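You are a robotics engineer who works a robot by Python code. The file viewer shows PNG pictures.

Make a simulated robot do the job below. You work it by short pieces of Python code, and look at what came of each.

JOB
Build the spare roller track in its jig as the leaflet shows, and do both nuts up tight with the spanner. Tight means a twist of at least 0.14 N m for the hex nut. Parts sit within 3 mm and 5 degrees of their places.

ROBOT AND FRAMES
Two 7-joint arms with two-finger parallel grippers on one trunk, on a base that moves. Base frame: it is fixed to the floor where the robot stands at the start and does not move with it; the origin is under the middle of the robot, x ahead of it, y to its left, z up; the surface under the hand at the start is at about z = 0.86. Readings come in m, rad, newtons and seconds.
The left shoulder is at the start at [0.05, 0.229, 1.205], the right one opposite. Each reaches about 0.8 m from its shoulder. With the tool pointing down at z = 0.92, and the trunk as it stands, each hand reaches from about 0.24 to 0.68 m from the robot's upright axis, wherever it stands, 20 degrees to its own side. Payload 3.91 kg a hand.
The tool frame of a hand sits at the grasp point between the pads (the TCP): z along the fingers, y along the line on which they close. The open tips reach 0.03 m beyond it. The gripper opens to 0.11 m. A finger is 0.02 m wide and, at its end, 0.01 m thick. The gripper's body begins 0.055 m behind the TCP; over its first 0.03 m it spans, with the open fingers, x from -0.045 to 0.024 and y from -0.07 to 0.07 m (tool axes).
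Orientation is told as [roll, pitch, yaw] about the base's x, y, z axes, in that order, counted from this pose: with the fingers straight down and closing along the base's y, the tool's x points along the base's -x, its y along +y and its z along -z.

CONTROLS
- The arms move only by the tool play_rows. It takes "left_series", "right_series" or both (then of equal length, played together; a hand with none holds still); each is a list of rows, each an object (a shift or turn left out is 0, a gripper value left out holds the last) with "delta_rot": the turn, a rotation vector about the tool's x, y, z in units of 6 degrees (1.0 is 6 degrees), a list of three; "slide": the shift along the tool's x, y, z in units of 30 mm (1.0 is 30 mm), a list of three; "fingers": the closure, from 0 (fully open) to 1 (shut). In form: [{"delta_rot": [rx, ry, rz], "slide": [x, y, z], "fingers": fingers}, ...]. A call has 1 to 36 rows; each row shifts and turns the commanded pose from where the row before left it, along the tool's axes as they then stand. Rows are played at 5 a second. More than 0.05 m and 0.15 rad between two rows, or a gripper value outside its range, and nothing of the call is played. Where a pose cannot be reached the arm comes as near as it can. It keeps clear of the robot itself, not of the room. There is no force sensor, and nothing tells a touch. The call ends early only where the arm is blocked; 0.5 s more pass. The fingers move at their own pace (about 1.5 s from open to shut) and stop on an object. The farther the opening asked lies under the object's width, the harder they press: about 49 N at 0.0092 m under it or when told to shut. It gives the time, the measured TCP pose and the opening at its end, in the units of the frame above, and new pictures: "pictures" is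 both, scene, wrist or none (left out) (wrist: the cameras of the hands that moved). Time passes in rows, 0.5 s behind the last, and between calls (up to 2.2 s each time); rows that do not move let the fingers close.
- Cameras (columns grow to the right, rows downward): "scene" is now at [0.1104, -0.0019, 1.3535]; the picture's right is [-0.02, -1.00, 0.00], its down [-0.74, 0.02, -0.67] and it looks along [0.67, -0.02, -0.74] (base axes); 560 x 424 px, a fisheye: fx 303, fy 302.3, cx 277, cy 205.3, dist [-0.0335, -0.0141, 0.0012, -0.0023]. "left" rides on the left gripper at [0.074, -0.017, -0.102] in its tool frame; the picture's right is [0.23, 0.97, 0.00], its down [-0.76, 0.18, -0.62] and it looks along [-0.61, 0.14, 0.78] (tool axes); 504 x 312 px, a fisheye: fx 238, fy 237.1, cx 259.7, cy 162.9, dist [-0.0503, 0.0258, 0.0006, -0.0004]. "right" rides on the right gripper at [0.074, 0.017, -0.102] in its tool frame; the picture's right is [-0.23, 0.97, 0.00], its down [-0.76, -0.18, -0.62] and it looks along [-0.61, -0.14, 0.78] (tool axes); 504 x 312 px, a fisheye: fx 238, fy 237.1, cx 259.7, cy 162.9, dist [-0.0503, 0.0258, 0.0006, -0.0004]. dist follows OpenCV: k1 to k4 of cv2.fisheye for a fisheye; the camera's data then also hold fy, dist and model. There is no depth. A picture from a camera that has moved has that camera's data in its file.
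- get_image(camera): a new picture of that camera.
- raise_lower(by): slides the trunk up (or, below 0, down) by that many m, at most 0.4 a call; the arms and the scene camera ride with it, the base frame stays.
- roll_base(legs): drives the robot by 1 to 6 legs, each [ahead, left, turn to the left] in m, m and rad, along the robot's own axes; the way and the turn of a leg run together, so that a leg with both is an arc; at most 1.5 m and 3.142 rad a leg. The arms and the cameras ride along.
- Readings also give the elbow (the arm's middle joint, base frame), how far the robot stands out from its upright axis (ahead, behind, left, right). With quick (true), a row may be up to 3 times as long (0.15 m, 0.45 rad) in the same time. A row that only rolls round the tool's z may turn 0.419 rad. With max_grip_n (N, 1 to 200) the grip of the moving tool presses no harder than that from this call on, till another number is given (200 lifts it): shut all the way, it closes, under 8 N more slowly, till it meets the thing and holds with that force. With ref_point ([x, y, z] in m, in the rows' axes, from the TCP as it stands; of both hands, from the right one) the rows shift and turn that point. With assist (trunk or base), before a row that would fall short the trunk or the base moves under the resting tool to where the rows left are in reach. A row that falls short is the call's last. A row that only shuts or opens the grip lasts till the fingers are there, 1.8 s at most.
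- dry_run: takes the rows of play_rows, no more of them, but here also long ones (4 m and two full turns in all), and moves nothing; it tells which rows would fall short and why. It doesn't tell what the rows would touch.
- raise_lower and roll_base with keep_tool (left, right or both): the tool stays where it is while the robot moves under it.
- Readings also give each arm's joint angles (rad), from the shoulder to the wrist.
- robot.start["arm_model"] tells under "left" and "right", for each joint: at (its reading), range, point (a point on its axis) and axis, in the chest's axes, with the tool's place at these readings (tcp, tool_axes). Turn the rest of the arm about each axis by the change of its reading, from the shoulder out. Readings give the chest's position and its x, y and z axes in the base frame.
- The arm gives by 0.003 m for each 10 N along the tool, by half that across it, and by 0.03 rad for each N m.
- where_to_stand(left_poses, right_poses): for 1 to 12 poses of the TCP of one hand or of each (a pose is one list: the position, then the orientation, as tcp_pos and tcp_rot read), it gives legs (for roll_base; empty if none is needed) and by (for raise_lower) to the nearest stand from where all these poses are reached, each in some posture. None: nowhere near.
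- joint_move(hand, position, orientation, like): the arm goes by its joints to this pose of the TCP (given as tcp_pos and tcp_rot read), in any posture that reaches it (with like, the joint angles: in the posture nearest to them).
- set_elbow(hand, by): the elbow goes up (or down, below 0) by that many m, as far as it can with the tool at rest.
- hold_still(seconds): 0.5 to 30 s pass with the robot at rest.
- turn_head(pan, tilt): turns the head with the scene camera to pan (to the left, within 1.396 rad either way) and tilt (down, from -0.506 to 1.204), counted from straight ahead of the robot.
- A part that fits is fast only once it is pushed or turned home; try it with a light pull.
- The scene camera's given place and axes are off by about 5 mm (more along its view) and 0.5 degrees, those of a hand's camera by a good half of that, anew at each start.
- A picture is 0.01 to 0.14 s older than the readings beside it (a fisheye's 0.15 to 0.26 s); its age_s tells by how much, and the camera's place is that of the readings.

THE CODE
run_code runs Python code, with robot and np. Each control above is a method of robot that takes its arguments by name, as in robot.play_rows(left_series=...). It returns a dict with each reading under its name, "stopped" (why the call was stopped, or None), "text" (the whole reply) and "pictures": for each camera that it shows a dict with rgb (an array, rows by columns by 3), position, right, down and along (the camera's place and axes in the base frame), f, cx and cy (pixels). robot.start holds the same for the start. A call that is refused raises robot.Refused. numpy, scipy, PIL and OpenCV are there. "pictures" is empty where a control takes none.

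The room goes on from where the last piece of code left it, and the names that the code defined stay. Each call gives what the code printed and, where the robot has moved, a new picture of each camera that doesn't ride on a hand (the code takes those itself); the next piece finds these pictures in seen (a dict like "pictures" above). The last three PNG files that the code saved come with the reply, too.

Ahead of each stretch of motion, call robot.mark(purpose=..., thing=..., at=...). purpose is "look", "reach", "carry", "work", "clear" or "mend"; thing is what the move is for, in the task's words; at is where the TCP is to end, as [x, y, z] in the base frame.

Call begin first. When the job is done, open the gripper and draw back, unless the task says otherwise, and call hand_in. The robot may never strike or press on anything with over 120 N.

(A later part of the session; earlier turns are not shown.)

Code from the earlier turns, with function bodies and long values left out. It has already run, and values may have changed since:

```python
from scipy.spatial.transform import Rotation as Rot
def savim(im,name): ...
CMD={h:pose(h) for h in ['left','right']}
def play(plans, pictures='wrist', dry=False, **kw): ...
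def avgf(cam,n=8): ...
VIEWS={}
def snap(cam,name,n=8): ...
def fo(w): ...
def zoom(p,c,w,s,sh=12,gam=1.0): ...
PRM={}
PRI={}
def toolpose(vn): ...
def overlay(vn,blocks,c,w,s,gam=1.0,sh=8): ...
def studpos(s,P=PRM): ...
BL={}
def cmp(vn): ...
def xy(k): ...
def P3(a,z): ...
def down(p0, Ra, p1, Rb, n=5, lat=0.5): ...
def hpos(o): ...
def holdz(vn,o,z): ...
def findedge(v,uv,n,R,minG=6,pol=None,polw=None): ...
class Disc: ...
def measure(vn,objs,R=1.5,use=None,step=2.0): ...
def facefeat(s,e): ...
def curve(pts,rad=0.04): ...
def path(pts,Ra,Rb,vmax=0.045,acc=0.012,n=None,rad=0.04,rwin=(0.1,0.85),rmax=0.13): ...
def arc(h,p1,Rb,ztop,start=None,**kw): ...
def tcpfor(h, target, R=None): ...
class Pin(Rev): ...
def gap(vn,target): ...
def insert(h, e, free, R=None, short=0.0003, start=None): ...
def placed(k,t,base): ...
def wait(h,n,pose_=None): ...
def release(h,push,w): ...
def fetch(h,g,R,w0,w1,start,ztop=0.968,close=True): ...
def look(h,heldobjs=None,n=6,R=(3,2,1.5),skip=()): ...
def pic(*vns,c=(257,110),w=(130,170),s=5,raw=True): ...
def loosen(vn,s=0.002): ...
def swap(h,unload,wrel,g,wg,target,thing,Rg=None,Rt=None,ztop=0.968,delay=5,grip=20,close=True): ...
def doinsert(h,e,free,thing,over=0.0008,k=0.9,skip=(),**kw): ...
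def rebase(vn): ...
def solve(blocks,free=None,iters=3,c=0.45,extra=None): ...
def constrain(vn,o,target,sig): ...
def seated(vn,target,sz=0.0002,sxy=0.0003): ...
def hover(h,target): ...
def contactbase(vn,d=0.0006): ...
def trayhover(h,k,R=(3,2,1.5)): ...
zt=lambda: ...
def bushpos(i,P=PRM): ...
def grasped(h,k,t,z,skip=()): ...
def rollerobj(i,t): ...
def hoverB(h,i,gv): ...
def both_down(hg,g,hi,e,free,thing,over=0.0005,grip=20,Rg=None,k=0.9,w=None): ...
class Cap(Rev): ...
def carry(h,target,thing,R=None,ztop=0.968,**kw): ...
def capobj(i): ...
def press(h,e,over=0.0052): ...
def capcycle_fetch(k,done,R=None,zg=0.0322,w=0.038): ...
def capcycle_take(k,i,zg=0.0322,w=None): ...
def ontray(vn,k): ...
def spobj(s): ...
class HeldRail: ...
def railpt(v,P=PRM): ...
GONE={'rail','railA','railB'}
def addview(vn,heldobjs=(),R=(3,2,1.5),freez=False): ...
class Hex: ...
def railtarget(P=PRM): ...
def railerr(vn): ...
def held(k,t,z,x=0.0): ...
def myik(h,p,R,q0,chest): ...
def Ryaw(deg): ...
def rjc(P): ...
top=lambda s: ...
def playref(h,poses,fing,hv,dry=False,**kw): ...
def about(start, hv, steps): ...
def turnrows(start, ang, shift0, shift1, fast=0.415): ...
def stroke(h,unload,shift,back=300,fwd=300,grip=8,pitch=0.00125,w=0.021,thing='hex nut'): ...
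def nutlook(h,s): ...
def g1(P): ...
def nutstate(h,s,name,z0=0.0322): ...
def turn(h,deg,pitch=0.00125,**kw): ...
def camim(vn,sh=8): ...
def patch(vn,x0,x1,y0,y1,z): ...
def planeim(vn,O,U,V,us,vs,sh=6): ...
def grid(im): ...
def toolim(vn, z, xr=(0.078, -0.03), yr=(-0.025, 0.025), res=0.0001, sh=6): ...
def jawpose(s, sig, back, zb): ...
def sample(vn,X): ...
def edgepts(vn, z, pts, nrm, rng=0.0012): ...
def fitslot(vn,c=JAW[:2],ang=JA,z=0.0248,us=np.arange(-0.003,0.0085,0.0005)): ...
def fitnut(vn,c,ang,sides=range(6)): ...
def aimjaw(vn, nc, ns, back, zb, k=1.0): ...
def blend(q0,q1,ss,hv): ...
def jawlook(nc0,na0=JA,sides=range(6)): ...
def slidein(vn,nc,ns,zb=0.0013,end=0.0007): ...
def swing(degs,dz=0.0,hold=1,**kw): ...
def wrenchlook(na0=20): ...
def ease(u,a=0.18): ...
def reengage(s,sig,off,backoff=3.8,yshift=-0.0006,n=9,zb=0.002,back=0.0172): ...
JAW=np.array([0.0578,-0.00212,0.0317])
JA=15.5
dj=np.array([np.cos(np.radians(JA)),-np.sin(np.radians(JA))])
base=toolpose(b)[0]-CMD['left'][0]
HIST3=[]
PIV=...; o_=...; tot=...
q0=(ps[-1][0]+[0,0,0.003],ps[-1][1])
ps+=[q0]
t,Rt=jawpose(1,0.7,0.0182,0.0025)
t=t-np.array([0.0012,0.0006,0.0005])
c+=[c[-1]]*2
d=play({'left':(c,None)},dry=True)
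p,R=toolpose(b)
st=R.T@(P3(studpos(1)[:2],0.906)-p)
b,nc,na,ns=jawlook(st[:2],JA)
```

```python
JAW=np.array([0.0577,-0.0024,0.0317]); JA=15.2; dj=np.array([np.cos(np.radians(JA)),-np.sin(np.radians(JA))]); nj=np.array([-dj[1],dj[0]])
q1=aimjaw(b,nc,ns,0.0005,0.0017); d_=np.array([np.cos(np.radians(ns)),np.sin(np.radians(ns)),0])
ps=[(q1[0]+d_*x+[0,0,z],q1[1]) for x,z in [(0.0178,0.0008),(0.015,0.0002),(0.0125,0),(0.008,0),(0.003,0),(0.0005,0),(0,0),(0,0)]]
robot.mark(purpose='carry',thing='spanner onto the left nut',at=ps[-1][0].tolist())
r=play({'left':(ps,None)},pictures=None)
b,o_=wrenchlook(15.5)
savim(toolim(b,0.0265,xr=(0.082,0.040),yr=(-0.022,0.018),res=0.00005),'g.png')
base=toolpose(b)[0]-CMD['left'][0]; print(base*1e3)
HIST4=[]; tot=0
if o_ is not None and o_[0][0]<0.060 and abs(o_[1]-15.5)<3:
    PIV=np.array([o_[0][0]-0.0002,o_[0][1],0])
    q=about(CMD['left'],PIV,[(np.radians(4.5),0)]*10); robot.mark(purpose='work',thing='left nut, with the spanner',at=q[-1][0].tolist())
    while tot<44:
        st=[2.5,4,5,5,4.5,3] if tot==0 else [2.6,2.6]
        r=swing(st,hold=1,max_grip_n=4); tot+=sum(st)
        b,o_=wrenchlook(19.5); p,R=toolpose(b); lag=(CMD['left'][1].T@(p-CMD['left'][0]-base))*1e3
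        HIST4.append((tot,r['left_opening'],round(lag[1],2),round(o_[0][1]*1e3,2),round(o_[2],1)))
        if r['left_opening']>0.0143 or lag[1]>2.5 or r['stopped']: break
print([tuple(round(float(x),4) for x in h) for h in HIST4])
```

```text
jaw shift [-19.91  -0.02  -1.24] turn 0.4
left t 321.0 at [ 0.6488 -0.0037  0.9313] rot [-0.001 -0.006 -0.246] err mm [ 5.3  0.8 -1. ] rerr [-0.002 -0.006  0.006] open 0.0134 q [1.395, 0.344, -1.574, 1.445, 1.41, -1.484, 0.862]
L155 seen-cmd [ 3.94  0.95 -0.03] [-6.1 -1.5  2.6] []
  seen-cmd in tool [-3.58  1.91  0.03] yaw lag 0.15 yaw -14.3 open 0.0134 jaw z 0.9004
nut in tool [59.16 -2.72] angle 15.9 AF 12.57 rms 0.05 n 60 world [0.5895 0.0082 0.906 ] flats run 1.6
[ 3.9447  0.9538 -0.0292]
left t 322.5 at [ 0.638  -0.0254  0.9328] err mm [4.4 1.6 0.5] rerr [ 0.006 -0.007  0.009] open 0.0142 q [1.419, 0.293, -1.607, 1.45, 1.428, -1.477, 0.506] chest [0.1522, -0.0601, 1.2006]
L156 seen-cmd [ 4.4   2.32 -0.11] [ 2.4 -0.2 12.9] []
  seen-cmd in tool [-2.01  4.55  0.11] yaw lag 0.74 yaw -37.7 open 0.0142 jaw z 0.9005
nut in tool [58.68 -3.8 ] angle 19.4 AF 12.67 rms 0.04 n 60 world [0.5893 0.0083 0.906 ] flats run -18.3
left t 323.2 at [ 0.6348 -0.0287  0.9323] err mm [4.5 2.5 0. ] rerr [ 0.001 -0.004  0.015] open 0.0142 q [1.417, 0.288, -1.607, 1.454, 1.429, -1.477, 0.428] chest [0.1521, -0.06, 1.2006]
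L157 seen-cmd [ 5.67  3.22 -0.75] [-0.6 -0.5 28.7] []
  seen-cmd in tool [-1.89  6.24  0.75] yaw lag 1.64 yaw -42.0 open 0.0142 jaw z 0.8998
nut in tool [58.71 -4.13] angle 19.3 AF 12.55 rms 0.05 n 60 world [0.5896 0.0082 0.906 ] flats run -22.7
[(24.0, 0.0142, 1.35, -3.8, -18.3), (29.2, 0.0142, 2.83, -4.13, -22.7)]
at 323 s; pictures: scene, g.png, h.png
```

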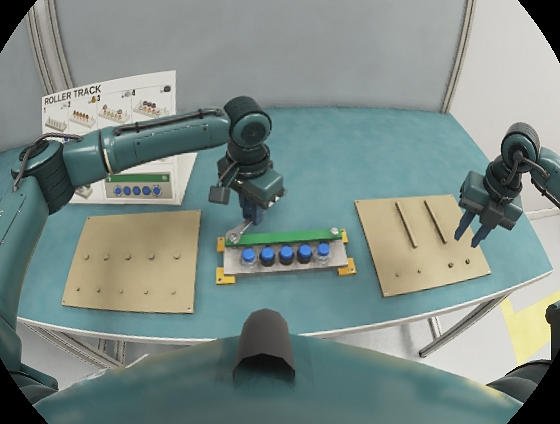

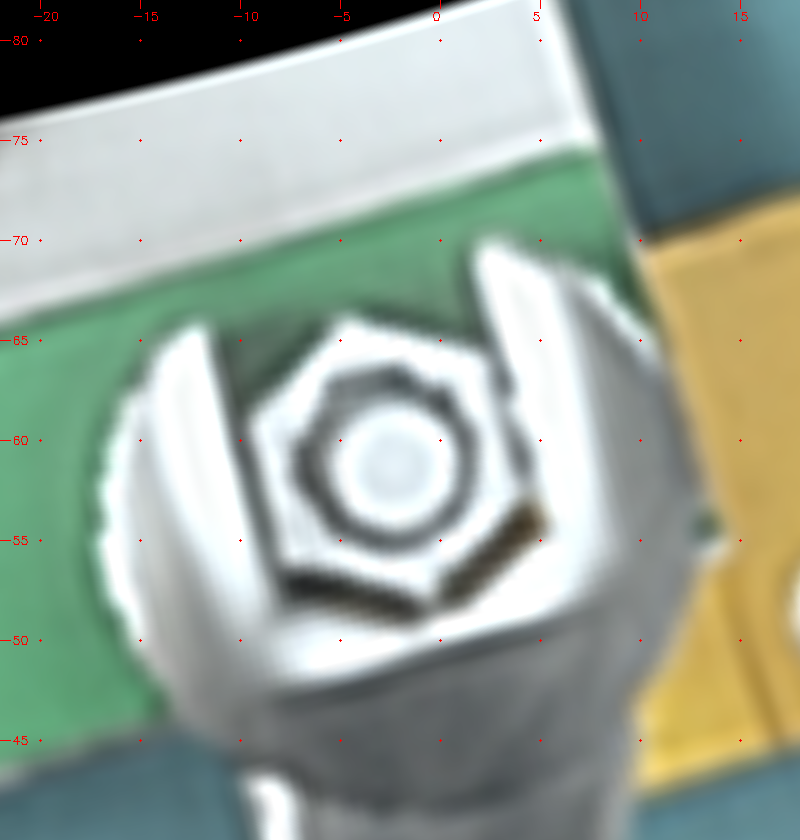

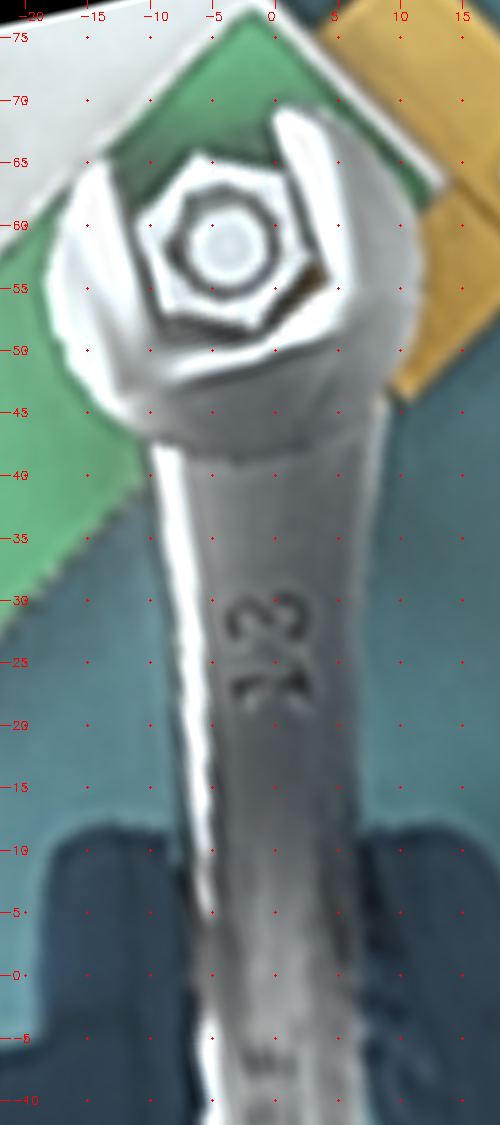

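```python
PRM['nutLJ_a']=np.radians(-22.7+90); PRI['nutLJ_a']=(PRM['nutLJ_a'],0.02); GONE.discard('nutLJ')
ps=about(CMD['left'],PIV,[(np.radians(-2.8),0),(np.radians(-2.5),0)])
q0=(ps[-1][0]+[0,0,0.003],ps[-1][1]); ps+=[q0]
RP=Ryaw(-87.7); PUT=np.array([0.506,0.207,zt()+0.0317]); tP=PUT+[0,0,0.010]-np.array([0.003,0.0008,0.0003])
c=ps+arc('left',tP,RP,0.964,start=q0,rad=0.016,rwin=(0.22,0.85)); c+=[c[-1]]*2
for q in c: print(q[0].round(3),'ring',(q[0]+q[1]@[-0.094,0,0.032]).round(3),'jaw',(q[0]+q[1]@JAW).round(4))
d=play({'left':(c,None)},dry=True); assert 'every row' in d['text']
robot.mark(purpose='carry',thing='spanner back to its tray',at=PUT.tolist())
r=play({'left':(c,None)},pictures=None,max_grip_n=30)
b=look('left',[]); cmp(b); p,R=toolpose(b); print(p,(PUT-p)*1e3)
savim(overlay(b,BL[b],(252,130),(500,260),3),'g.png')
savim(np.hstack([toolim('L154',0.0265,xr=(0.078,-0.03)),toolim(b,0.0265,xr=(0.078,-0.03))]),'h.png')
s_=avgf('scene',10); savim(zoom(s_,(140,280),(140,80),9,sh=8)[0],'i.png')
```

```text
[ 0.632 -0.029  0.932] ring [ 0.703 -0.09   0.9  ] jaw [0.5869 0.0069 0.9006]
[ 0.634 -0.027  0.932] ring [ 0.707 -0.085  0.9  ] jaw [0.5869 0.007  0.9006]
[ 0.634 -0.027  0.935] ring [ 0.707 -0.085  0.903] jaw [0.5869 0.007  0.9036]
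[ 0.634 -0.027  0.942] ring [ 0.707 -0.085  0.91 ] jaw [0.5869 0.007  0.9098]
[ 0.633 -0.025  0.956] ring [ 0.707 -0.084  0.924] jaw [0.5861 0.0084 0.9248]
[ 0.623 -0.007  0.964] ring [ 0.696 -0.065  0.932] jaw [0.5758 0.0269 0.9323]
[0.606 0.022 0.964] ring [ 0.677 -0.041  0.932] jaw [0.5617 0.0583 0.9323]
[0.59  0.051 0.964] ring [ 0.655 -0.017  0.932] jaw [0.5487 0.0913 0.9323]
[0.574 0.08  0.964] ring [0.63  0.005 0.932] jaw [0.5369 0.1247 0.9323]
[0.557 0.109 0.964] ring [0.605 0.028 0.932] jaw [0.526  0.1579 0.9323]
[0.541 0.138 0.964] ring [0.578 0.052 0.932] jaw [0.5158 0.1905 0.9323]
[0.525 0.168 0.964] ring [0.552 0.078 0.932] jaw [0.5057 0.2223 0.9323]
[0.509 0.196 0.964] ring [0.526 0.104 0.932] jaw [0.4956 0.2526 0.9319]
[0.503 0.206 0.944] ring [0.512 0.113 0.912] jaw [0.495  0.2634 0.9119]
[0.503 0.206 0.925] ring [0.507 0.112 0.893] jaw [0.4983 0.2638 0.8934]
[0.503 0.206 0.914] ring [0.507 0.112 0.882] jaw [0.4983 0.2638 0.8819]
[0.503 0.206 0.909] ring [0.507 0.112 0.877] jaw [0.4983 0.2638 0.8777]
[0.503 0.206 0.909] ring [0.507 0.112 0.877] jaw [0.4983 0.2638 0.8777]
[0.503 0.206 0.909] ring [0.507 0.112 0.877] jaw [0.4983 0.2638 0.8777]
every row is in reach
left t 327.1 at [0.5049 0.2043 0.9094] rot [-0.003  0.001 -1.524] err mm [ 1.9 -1.9  0. ] rerr [0.001 0.003 0.007] open 0.0135 q [1.311, 1.159, -1.66, 2.155, 1.3, -1.363, -0.494]
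L158 seen-cmd [ 1.4  -1.75 -0.28] [3.4 5.2 5.4] []
L158 read [ 1.9  -1.9   0.05] [0.9 3.  6.7]
L158 camd [ 0.5  -1.49 -0.13] [4.5 2.6 5.6]
L158 fk [ 2.98 -0.73 -1.5 ] [3.4 3.3 7.9]
L158 seen [ 1.4  -1.75 -0.28] [3.4 5.2 5.4]
[0.5044 0.2045 0.9091] [ 1.5982  2.5461 -9.4162]
at 327 s; pictures: scene, g.png, h.png, i.png
```

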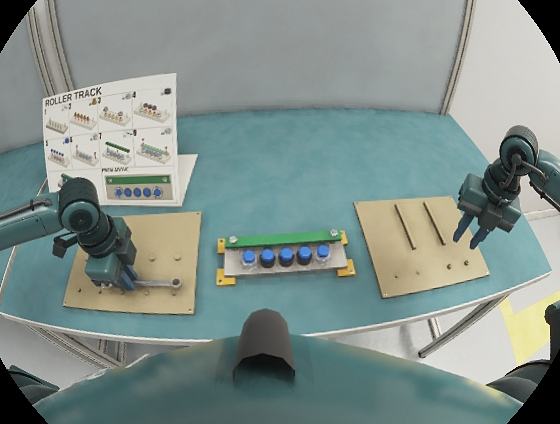

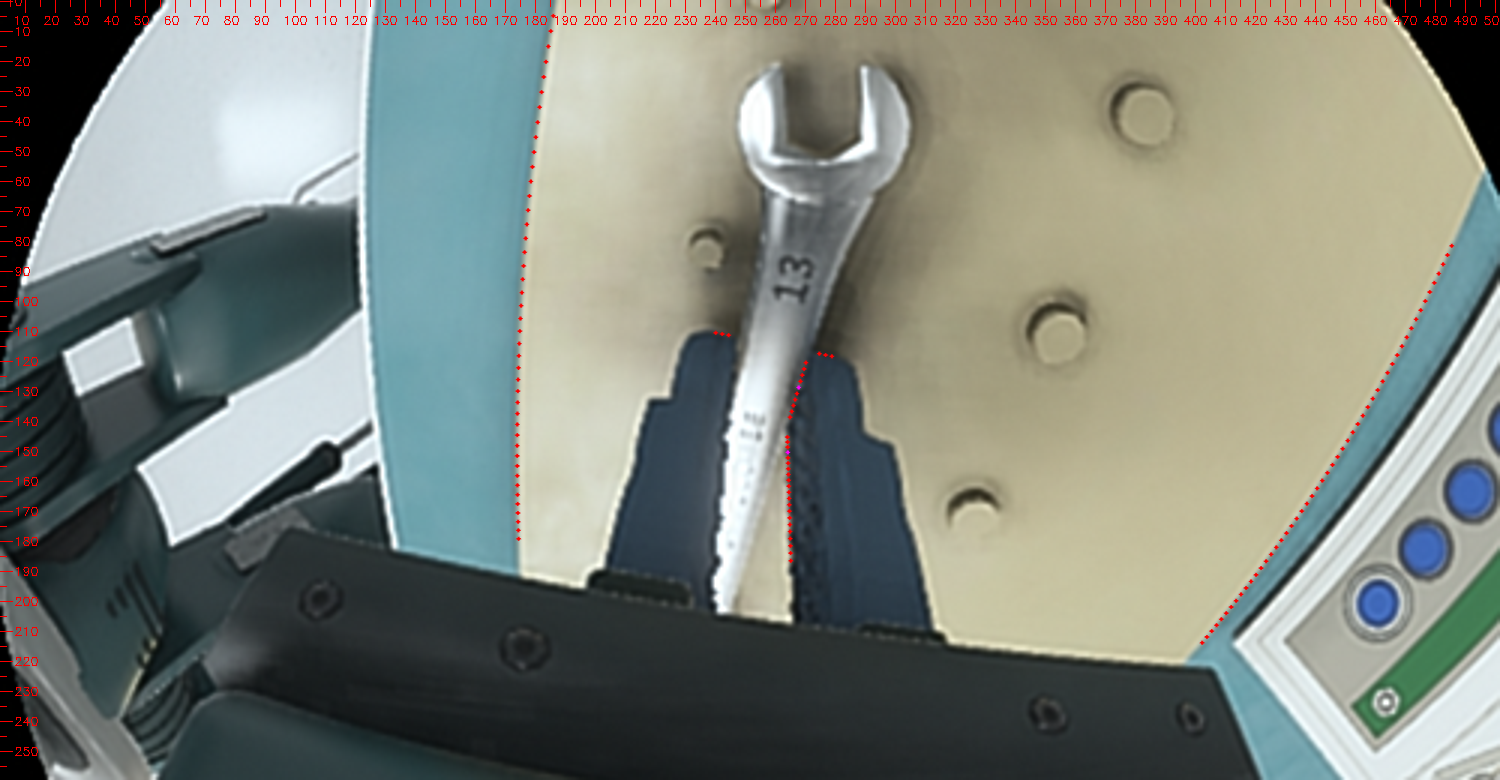

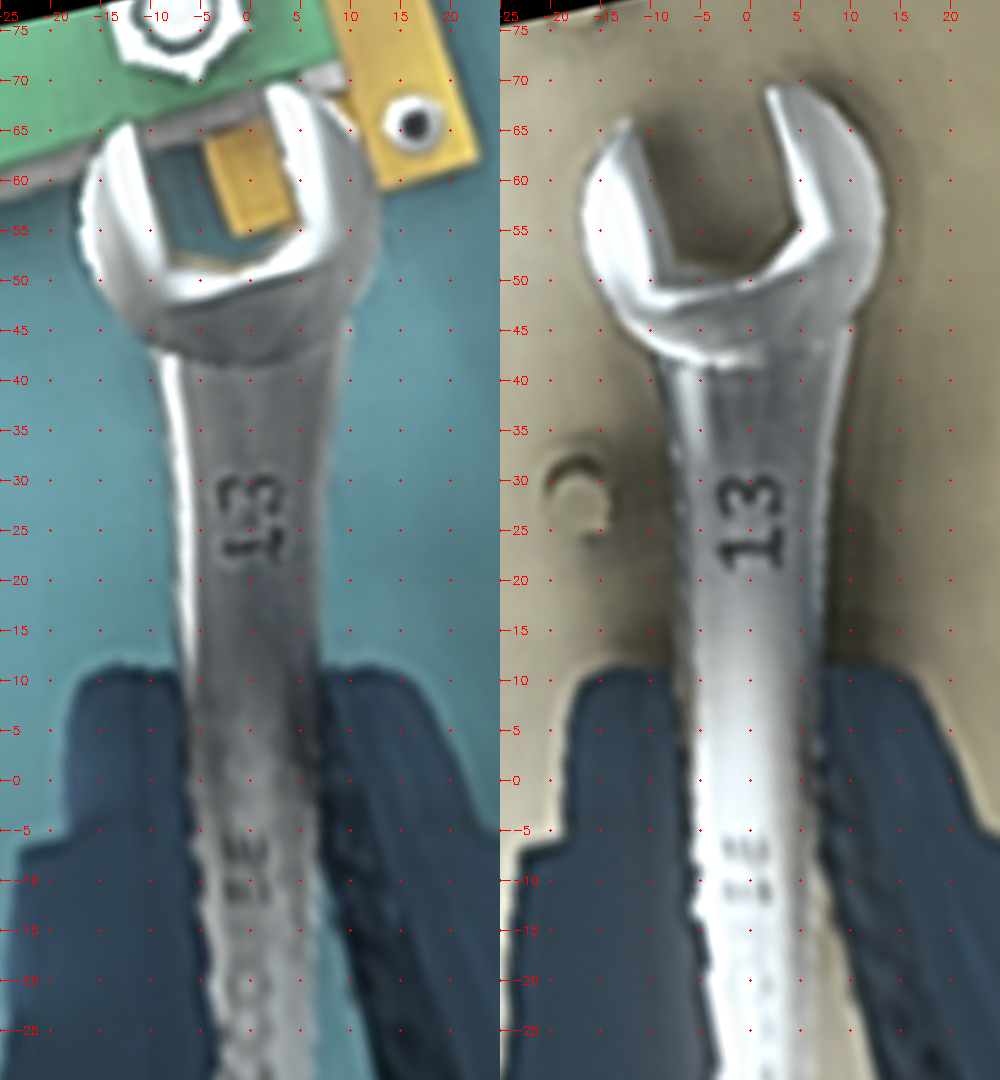

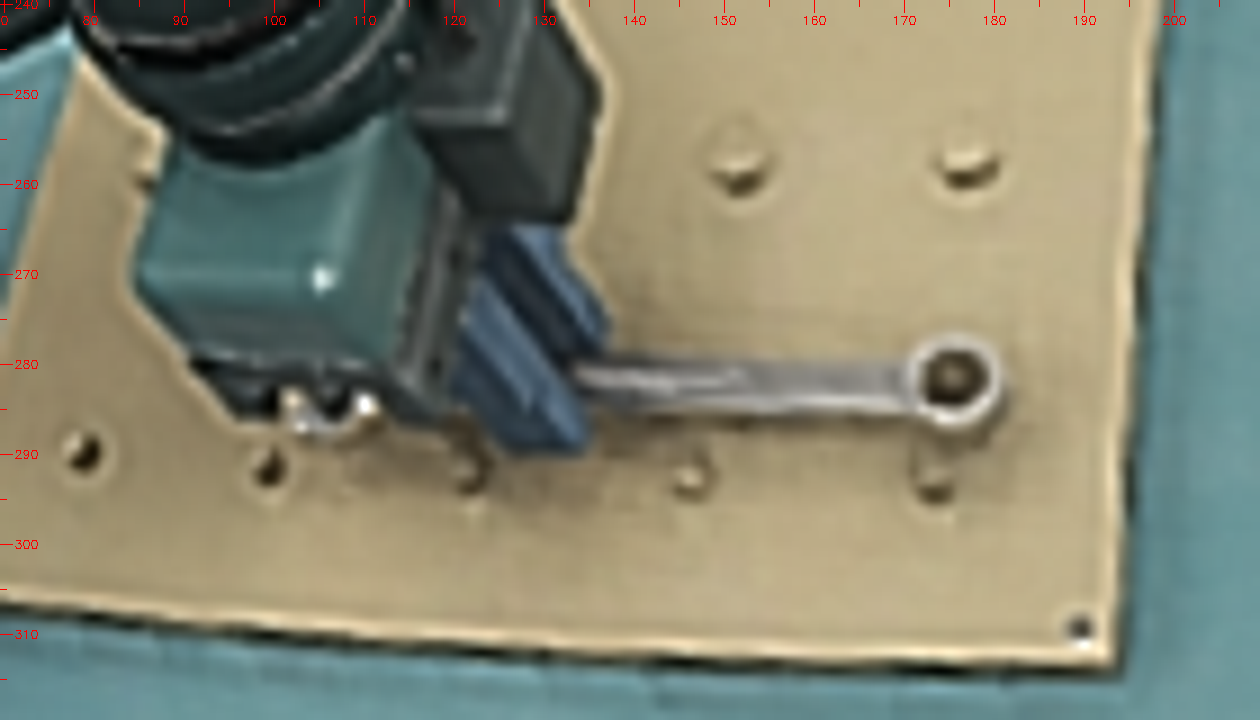

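```python
pc,Rc=CMD['left']; e=PUT-p; g=pc+np.array([e[0]*0.9,e[1]*0.7,e[2]-0.0008])
ps=down(pc,Rc,g,Rc,4); ps+=[ps[-1]]*2
robot.mark(purpose='carry',thing='spanner down on its tray',at=PUT.tolist())
r=play({'left':(ps,None)},pictures=None)
b=look('left',[]); cmp(b); p,R=toolpose(b); print(p,(PUT-p)*1e3)
savim(np.hstack([toolim('L158',0.0265,xr=(0.078,-0.03)),toolim(b,0.0265,xr=(0.078,-0.03))]),'h.png')
s_=avgf('scene',10); savim(zoom(s_,(140,280),(140,80),9,sh=8)[0],'i.png')
```

```text
left t 328.4 at [0.5065 0.2072 0.9002] rot [-0.002 -0.005 -1.522] err mm [ 2.1 -0.8  1.1] rerr [-0.005  0.002  0.009] open 0.0135 q [1.292, 1.159, -1.667, 2.142, 1.285, -1.339, -0.501]
L159 seen-cmd [ 1.1  -1.46  1.51] [-1.4  2.6  8. ] []
L159 read [ 2.06 -0.78  1.07] [-5.1  1.8  8.6]
L159 camd [ 0.04 -1.23  2.21] [-0.6 -0.3  8.1]
L159 fk [ 1.6  -1.27  0.09] [-2.4  3.3  9.1]
L159 seen [ 1.1  -1.46  1.51] [-1.4  2.6  8. ]
[0.5055 0.2065 0.9006] [ 0.4619  0.4757 -0.9945]
at 328 s; pictures: scene, h.png, i.png
```

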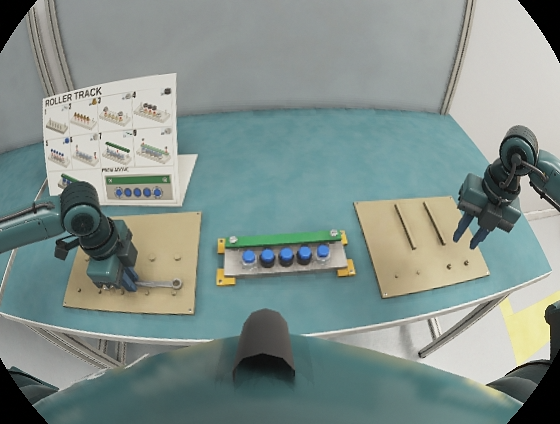

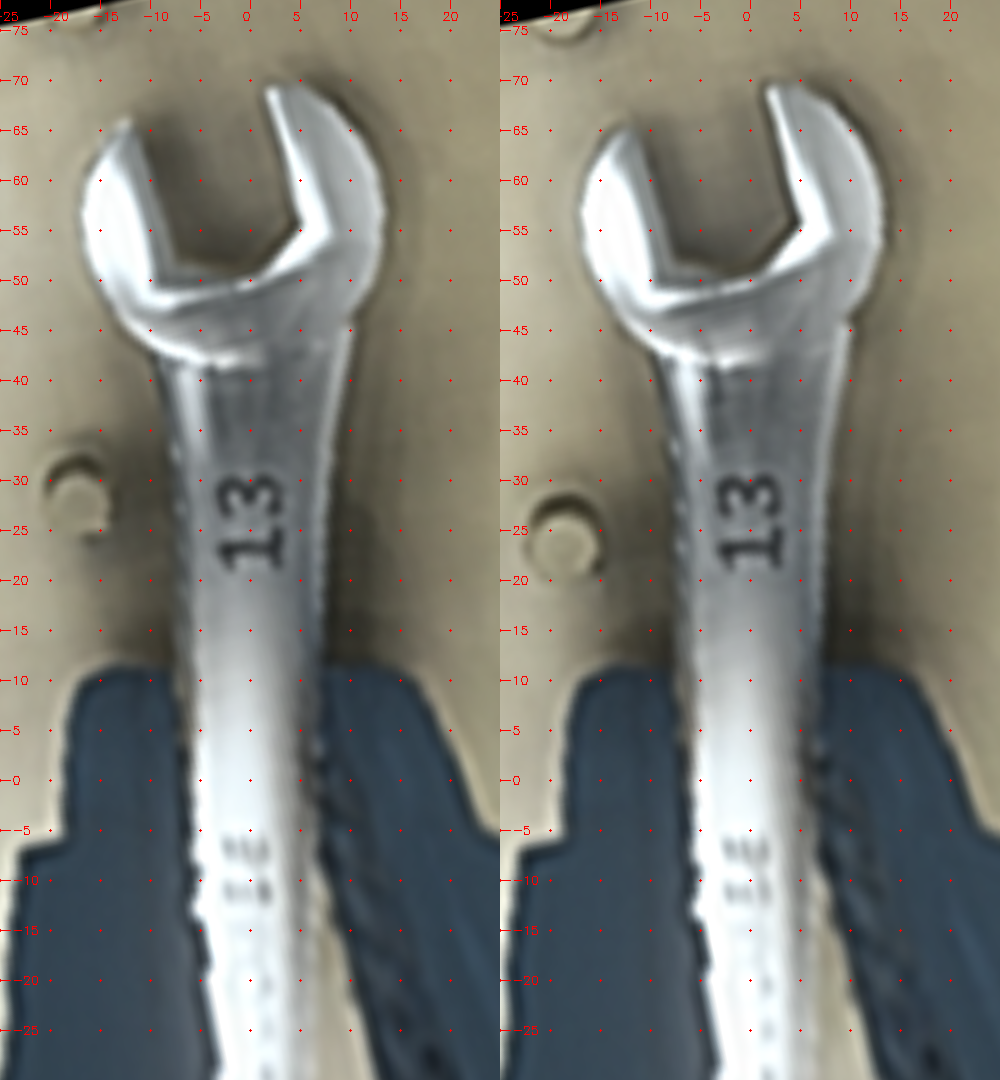

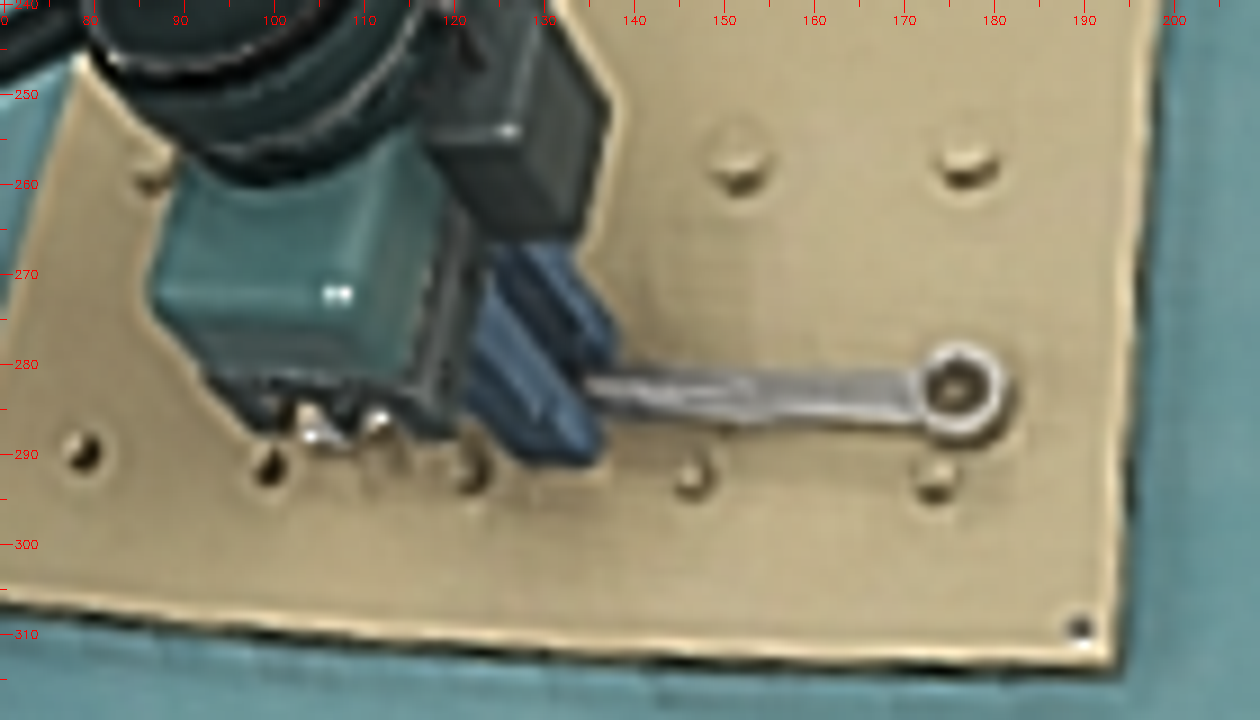

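```python
pc,Rc=CMD['left']; end=np.array([0.485,0.25,0.995])
ps=[(pc,Rc)]; fs=[fo(0.025)]
up=arc('left',end,Rc,0.995,start=ps[-1],rad=0.03); ps+=up; fs+=[None]*3+list(np.linspace(fo(0.035),fo(0.06),len(up)-3))
ps+=[ps[-1]]*2; fs+=[None]*2
print([q[0].round(3).tolist() for q in ps])
d=play({'left':(ps,fs)},dry=True); assert 'every row' in d['text']
robot.mark(purpose='clear',thing='spanner',at=end.tolist())
r=play({'left':(ps,fs)},pictures=None)
print(r['right_opening'],r['right_tcp_pos'])
b=look('left',[])
s_=snap('scene','S9',12); savim(zoom(s_,(285,255),(160,90),8,sh=8)[0],'g.png'); savim(zoom(s_,(135,275),(160,90),8,sh=8)[0],'h.png')
savim(zoom(VIEWS[b],(252,130),(500,260),3,sh=8)[0],'i.png')
```

```text
[[0.504, 0.208, 0.899], [0.504, 0.208, 0.907], [0.504, 0.208, 0.926], [0.504, 0.208, 0.956], [0.502, 0.214, 0.986], [0.493, 0.232, 0.995], [0.487, 0.245, 0.995], [0.485, 0.25, 0.995], [0.485, 0.25, 0.995], [0.485, 0.25, 0.995]]
every row is in reach
left t 330.8 at [0.4872 0.2502 0.9948] rot [ 0.    -0.004 -1.526] err mm [ 2.2  0.2 -0.2] rerr [-0.004 -0.     0.005] open 0.0596 q [1.442, 1.372, -1.506, 2.255, 1.511, -1.538, -0.644]
0.0274 [0.5224, -0.4171, 0.9905]
L160 seen-cmd [ 2.3  -0.71  0.7 ] [-0.7  0.6  2.8] []
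at 331 s; pictures: scene, g.png, h.png, i.png
```

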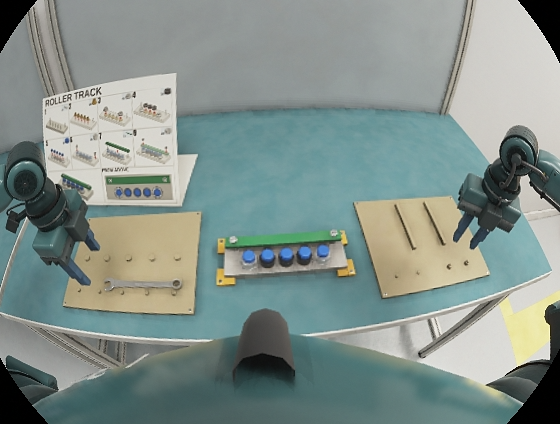

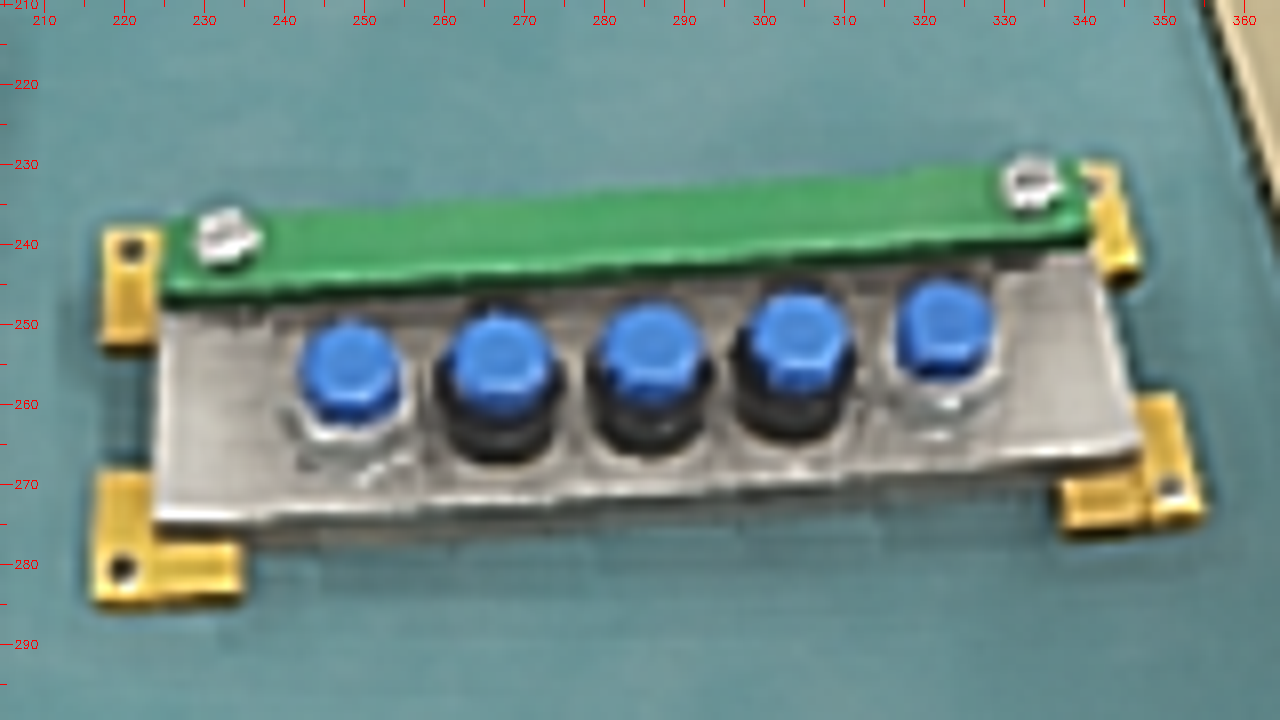

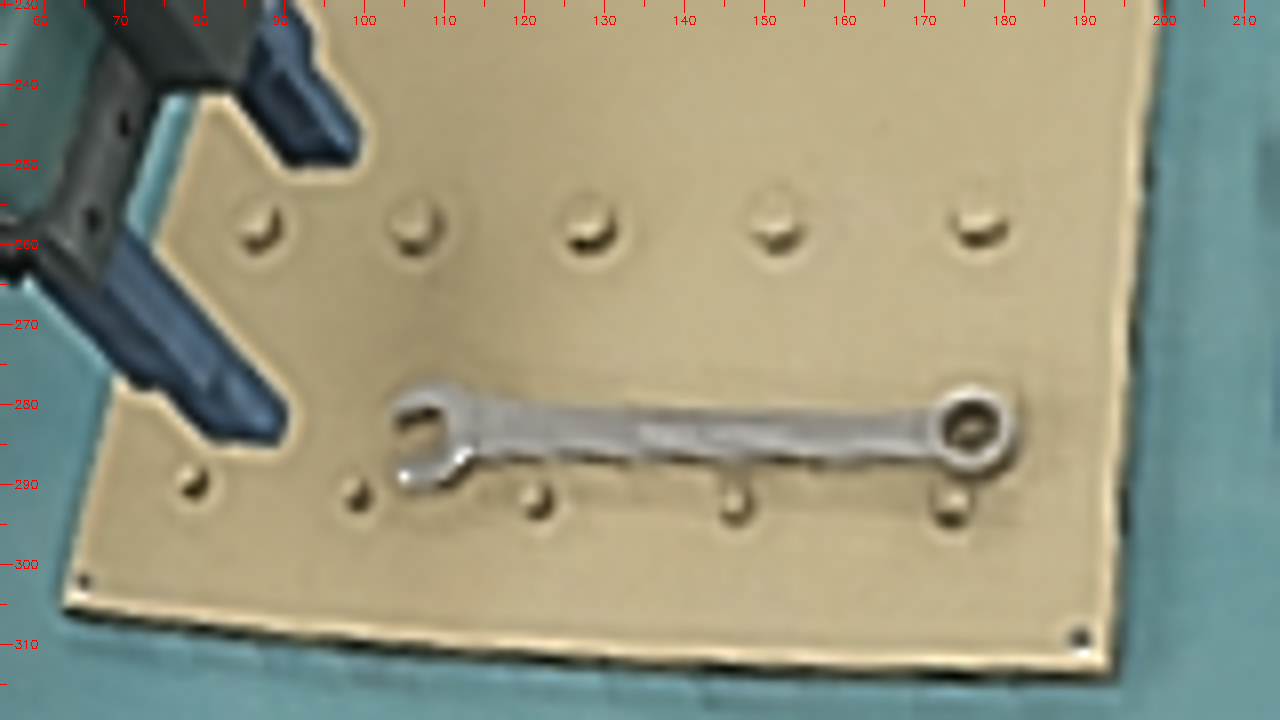

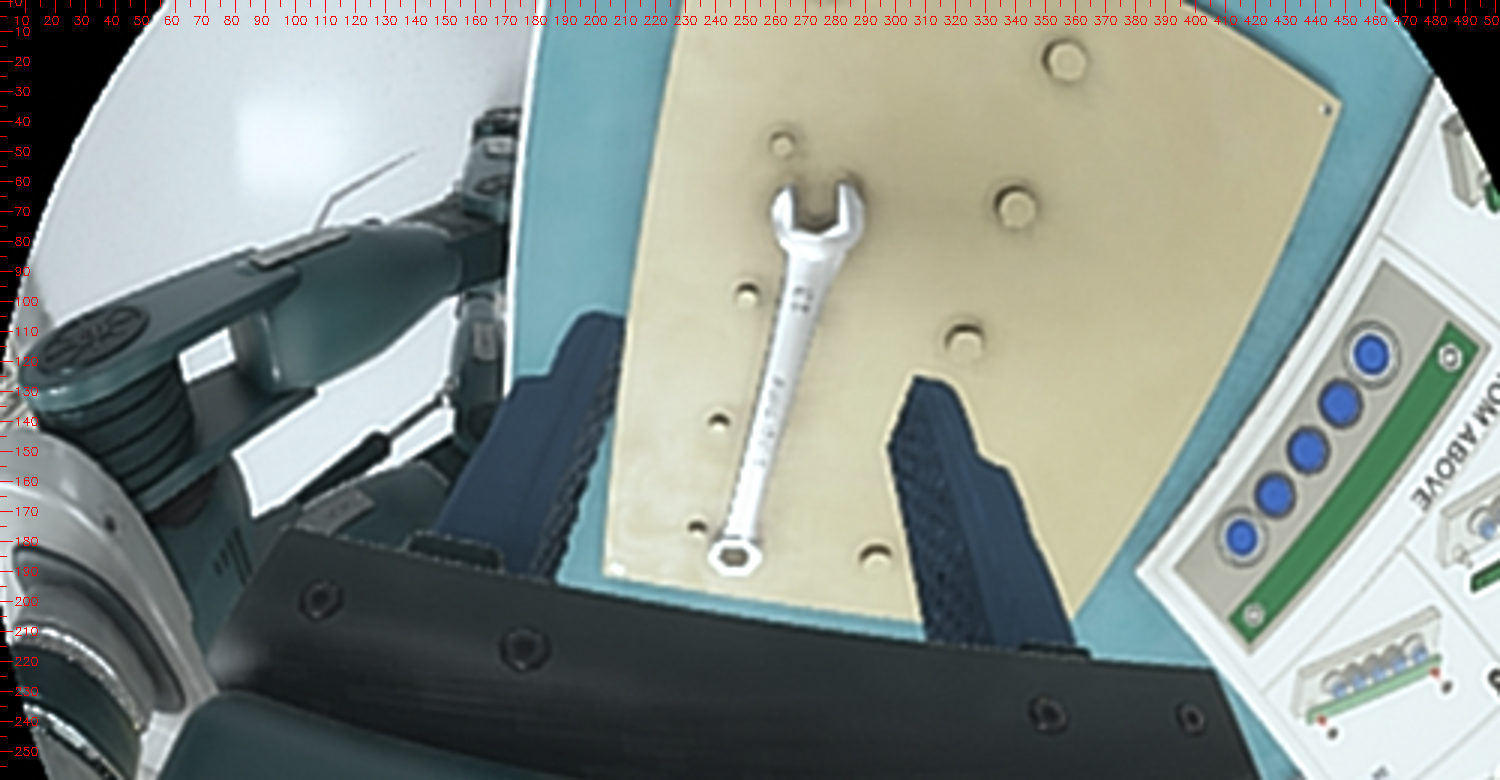

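Request:
hand_in()

```text
Handed in.
```

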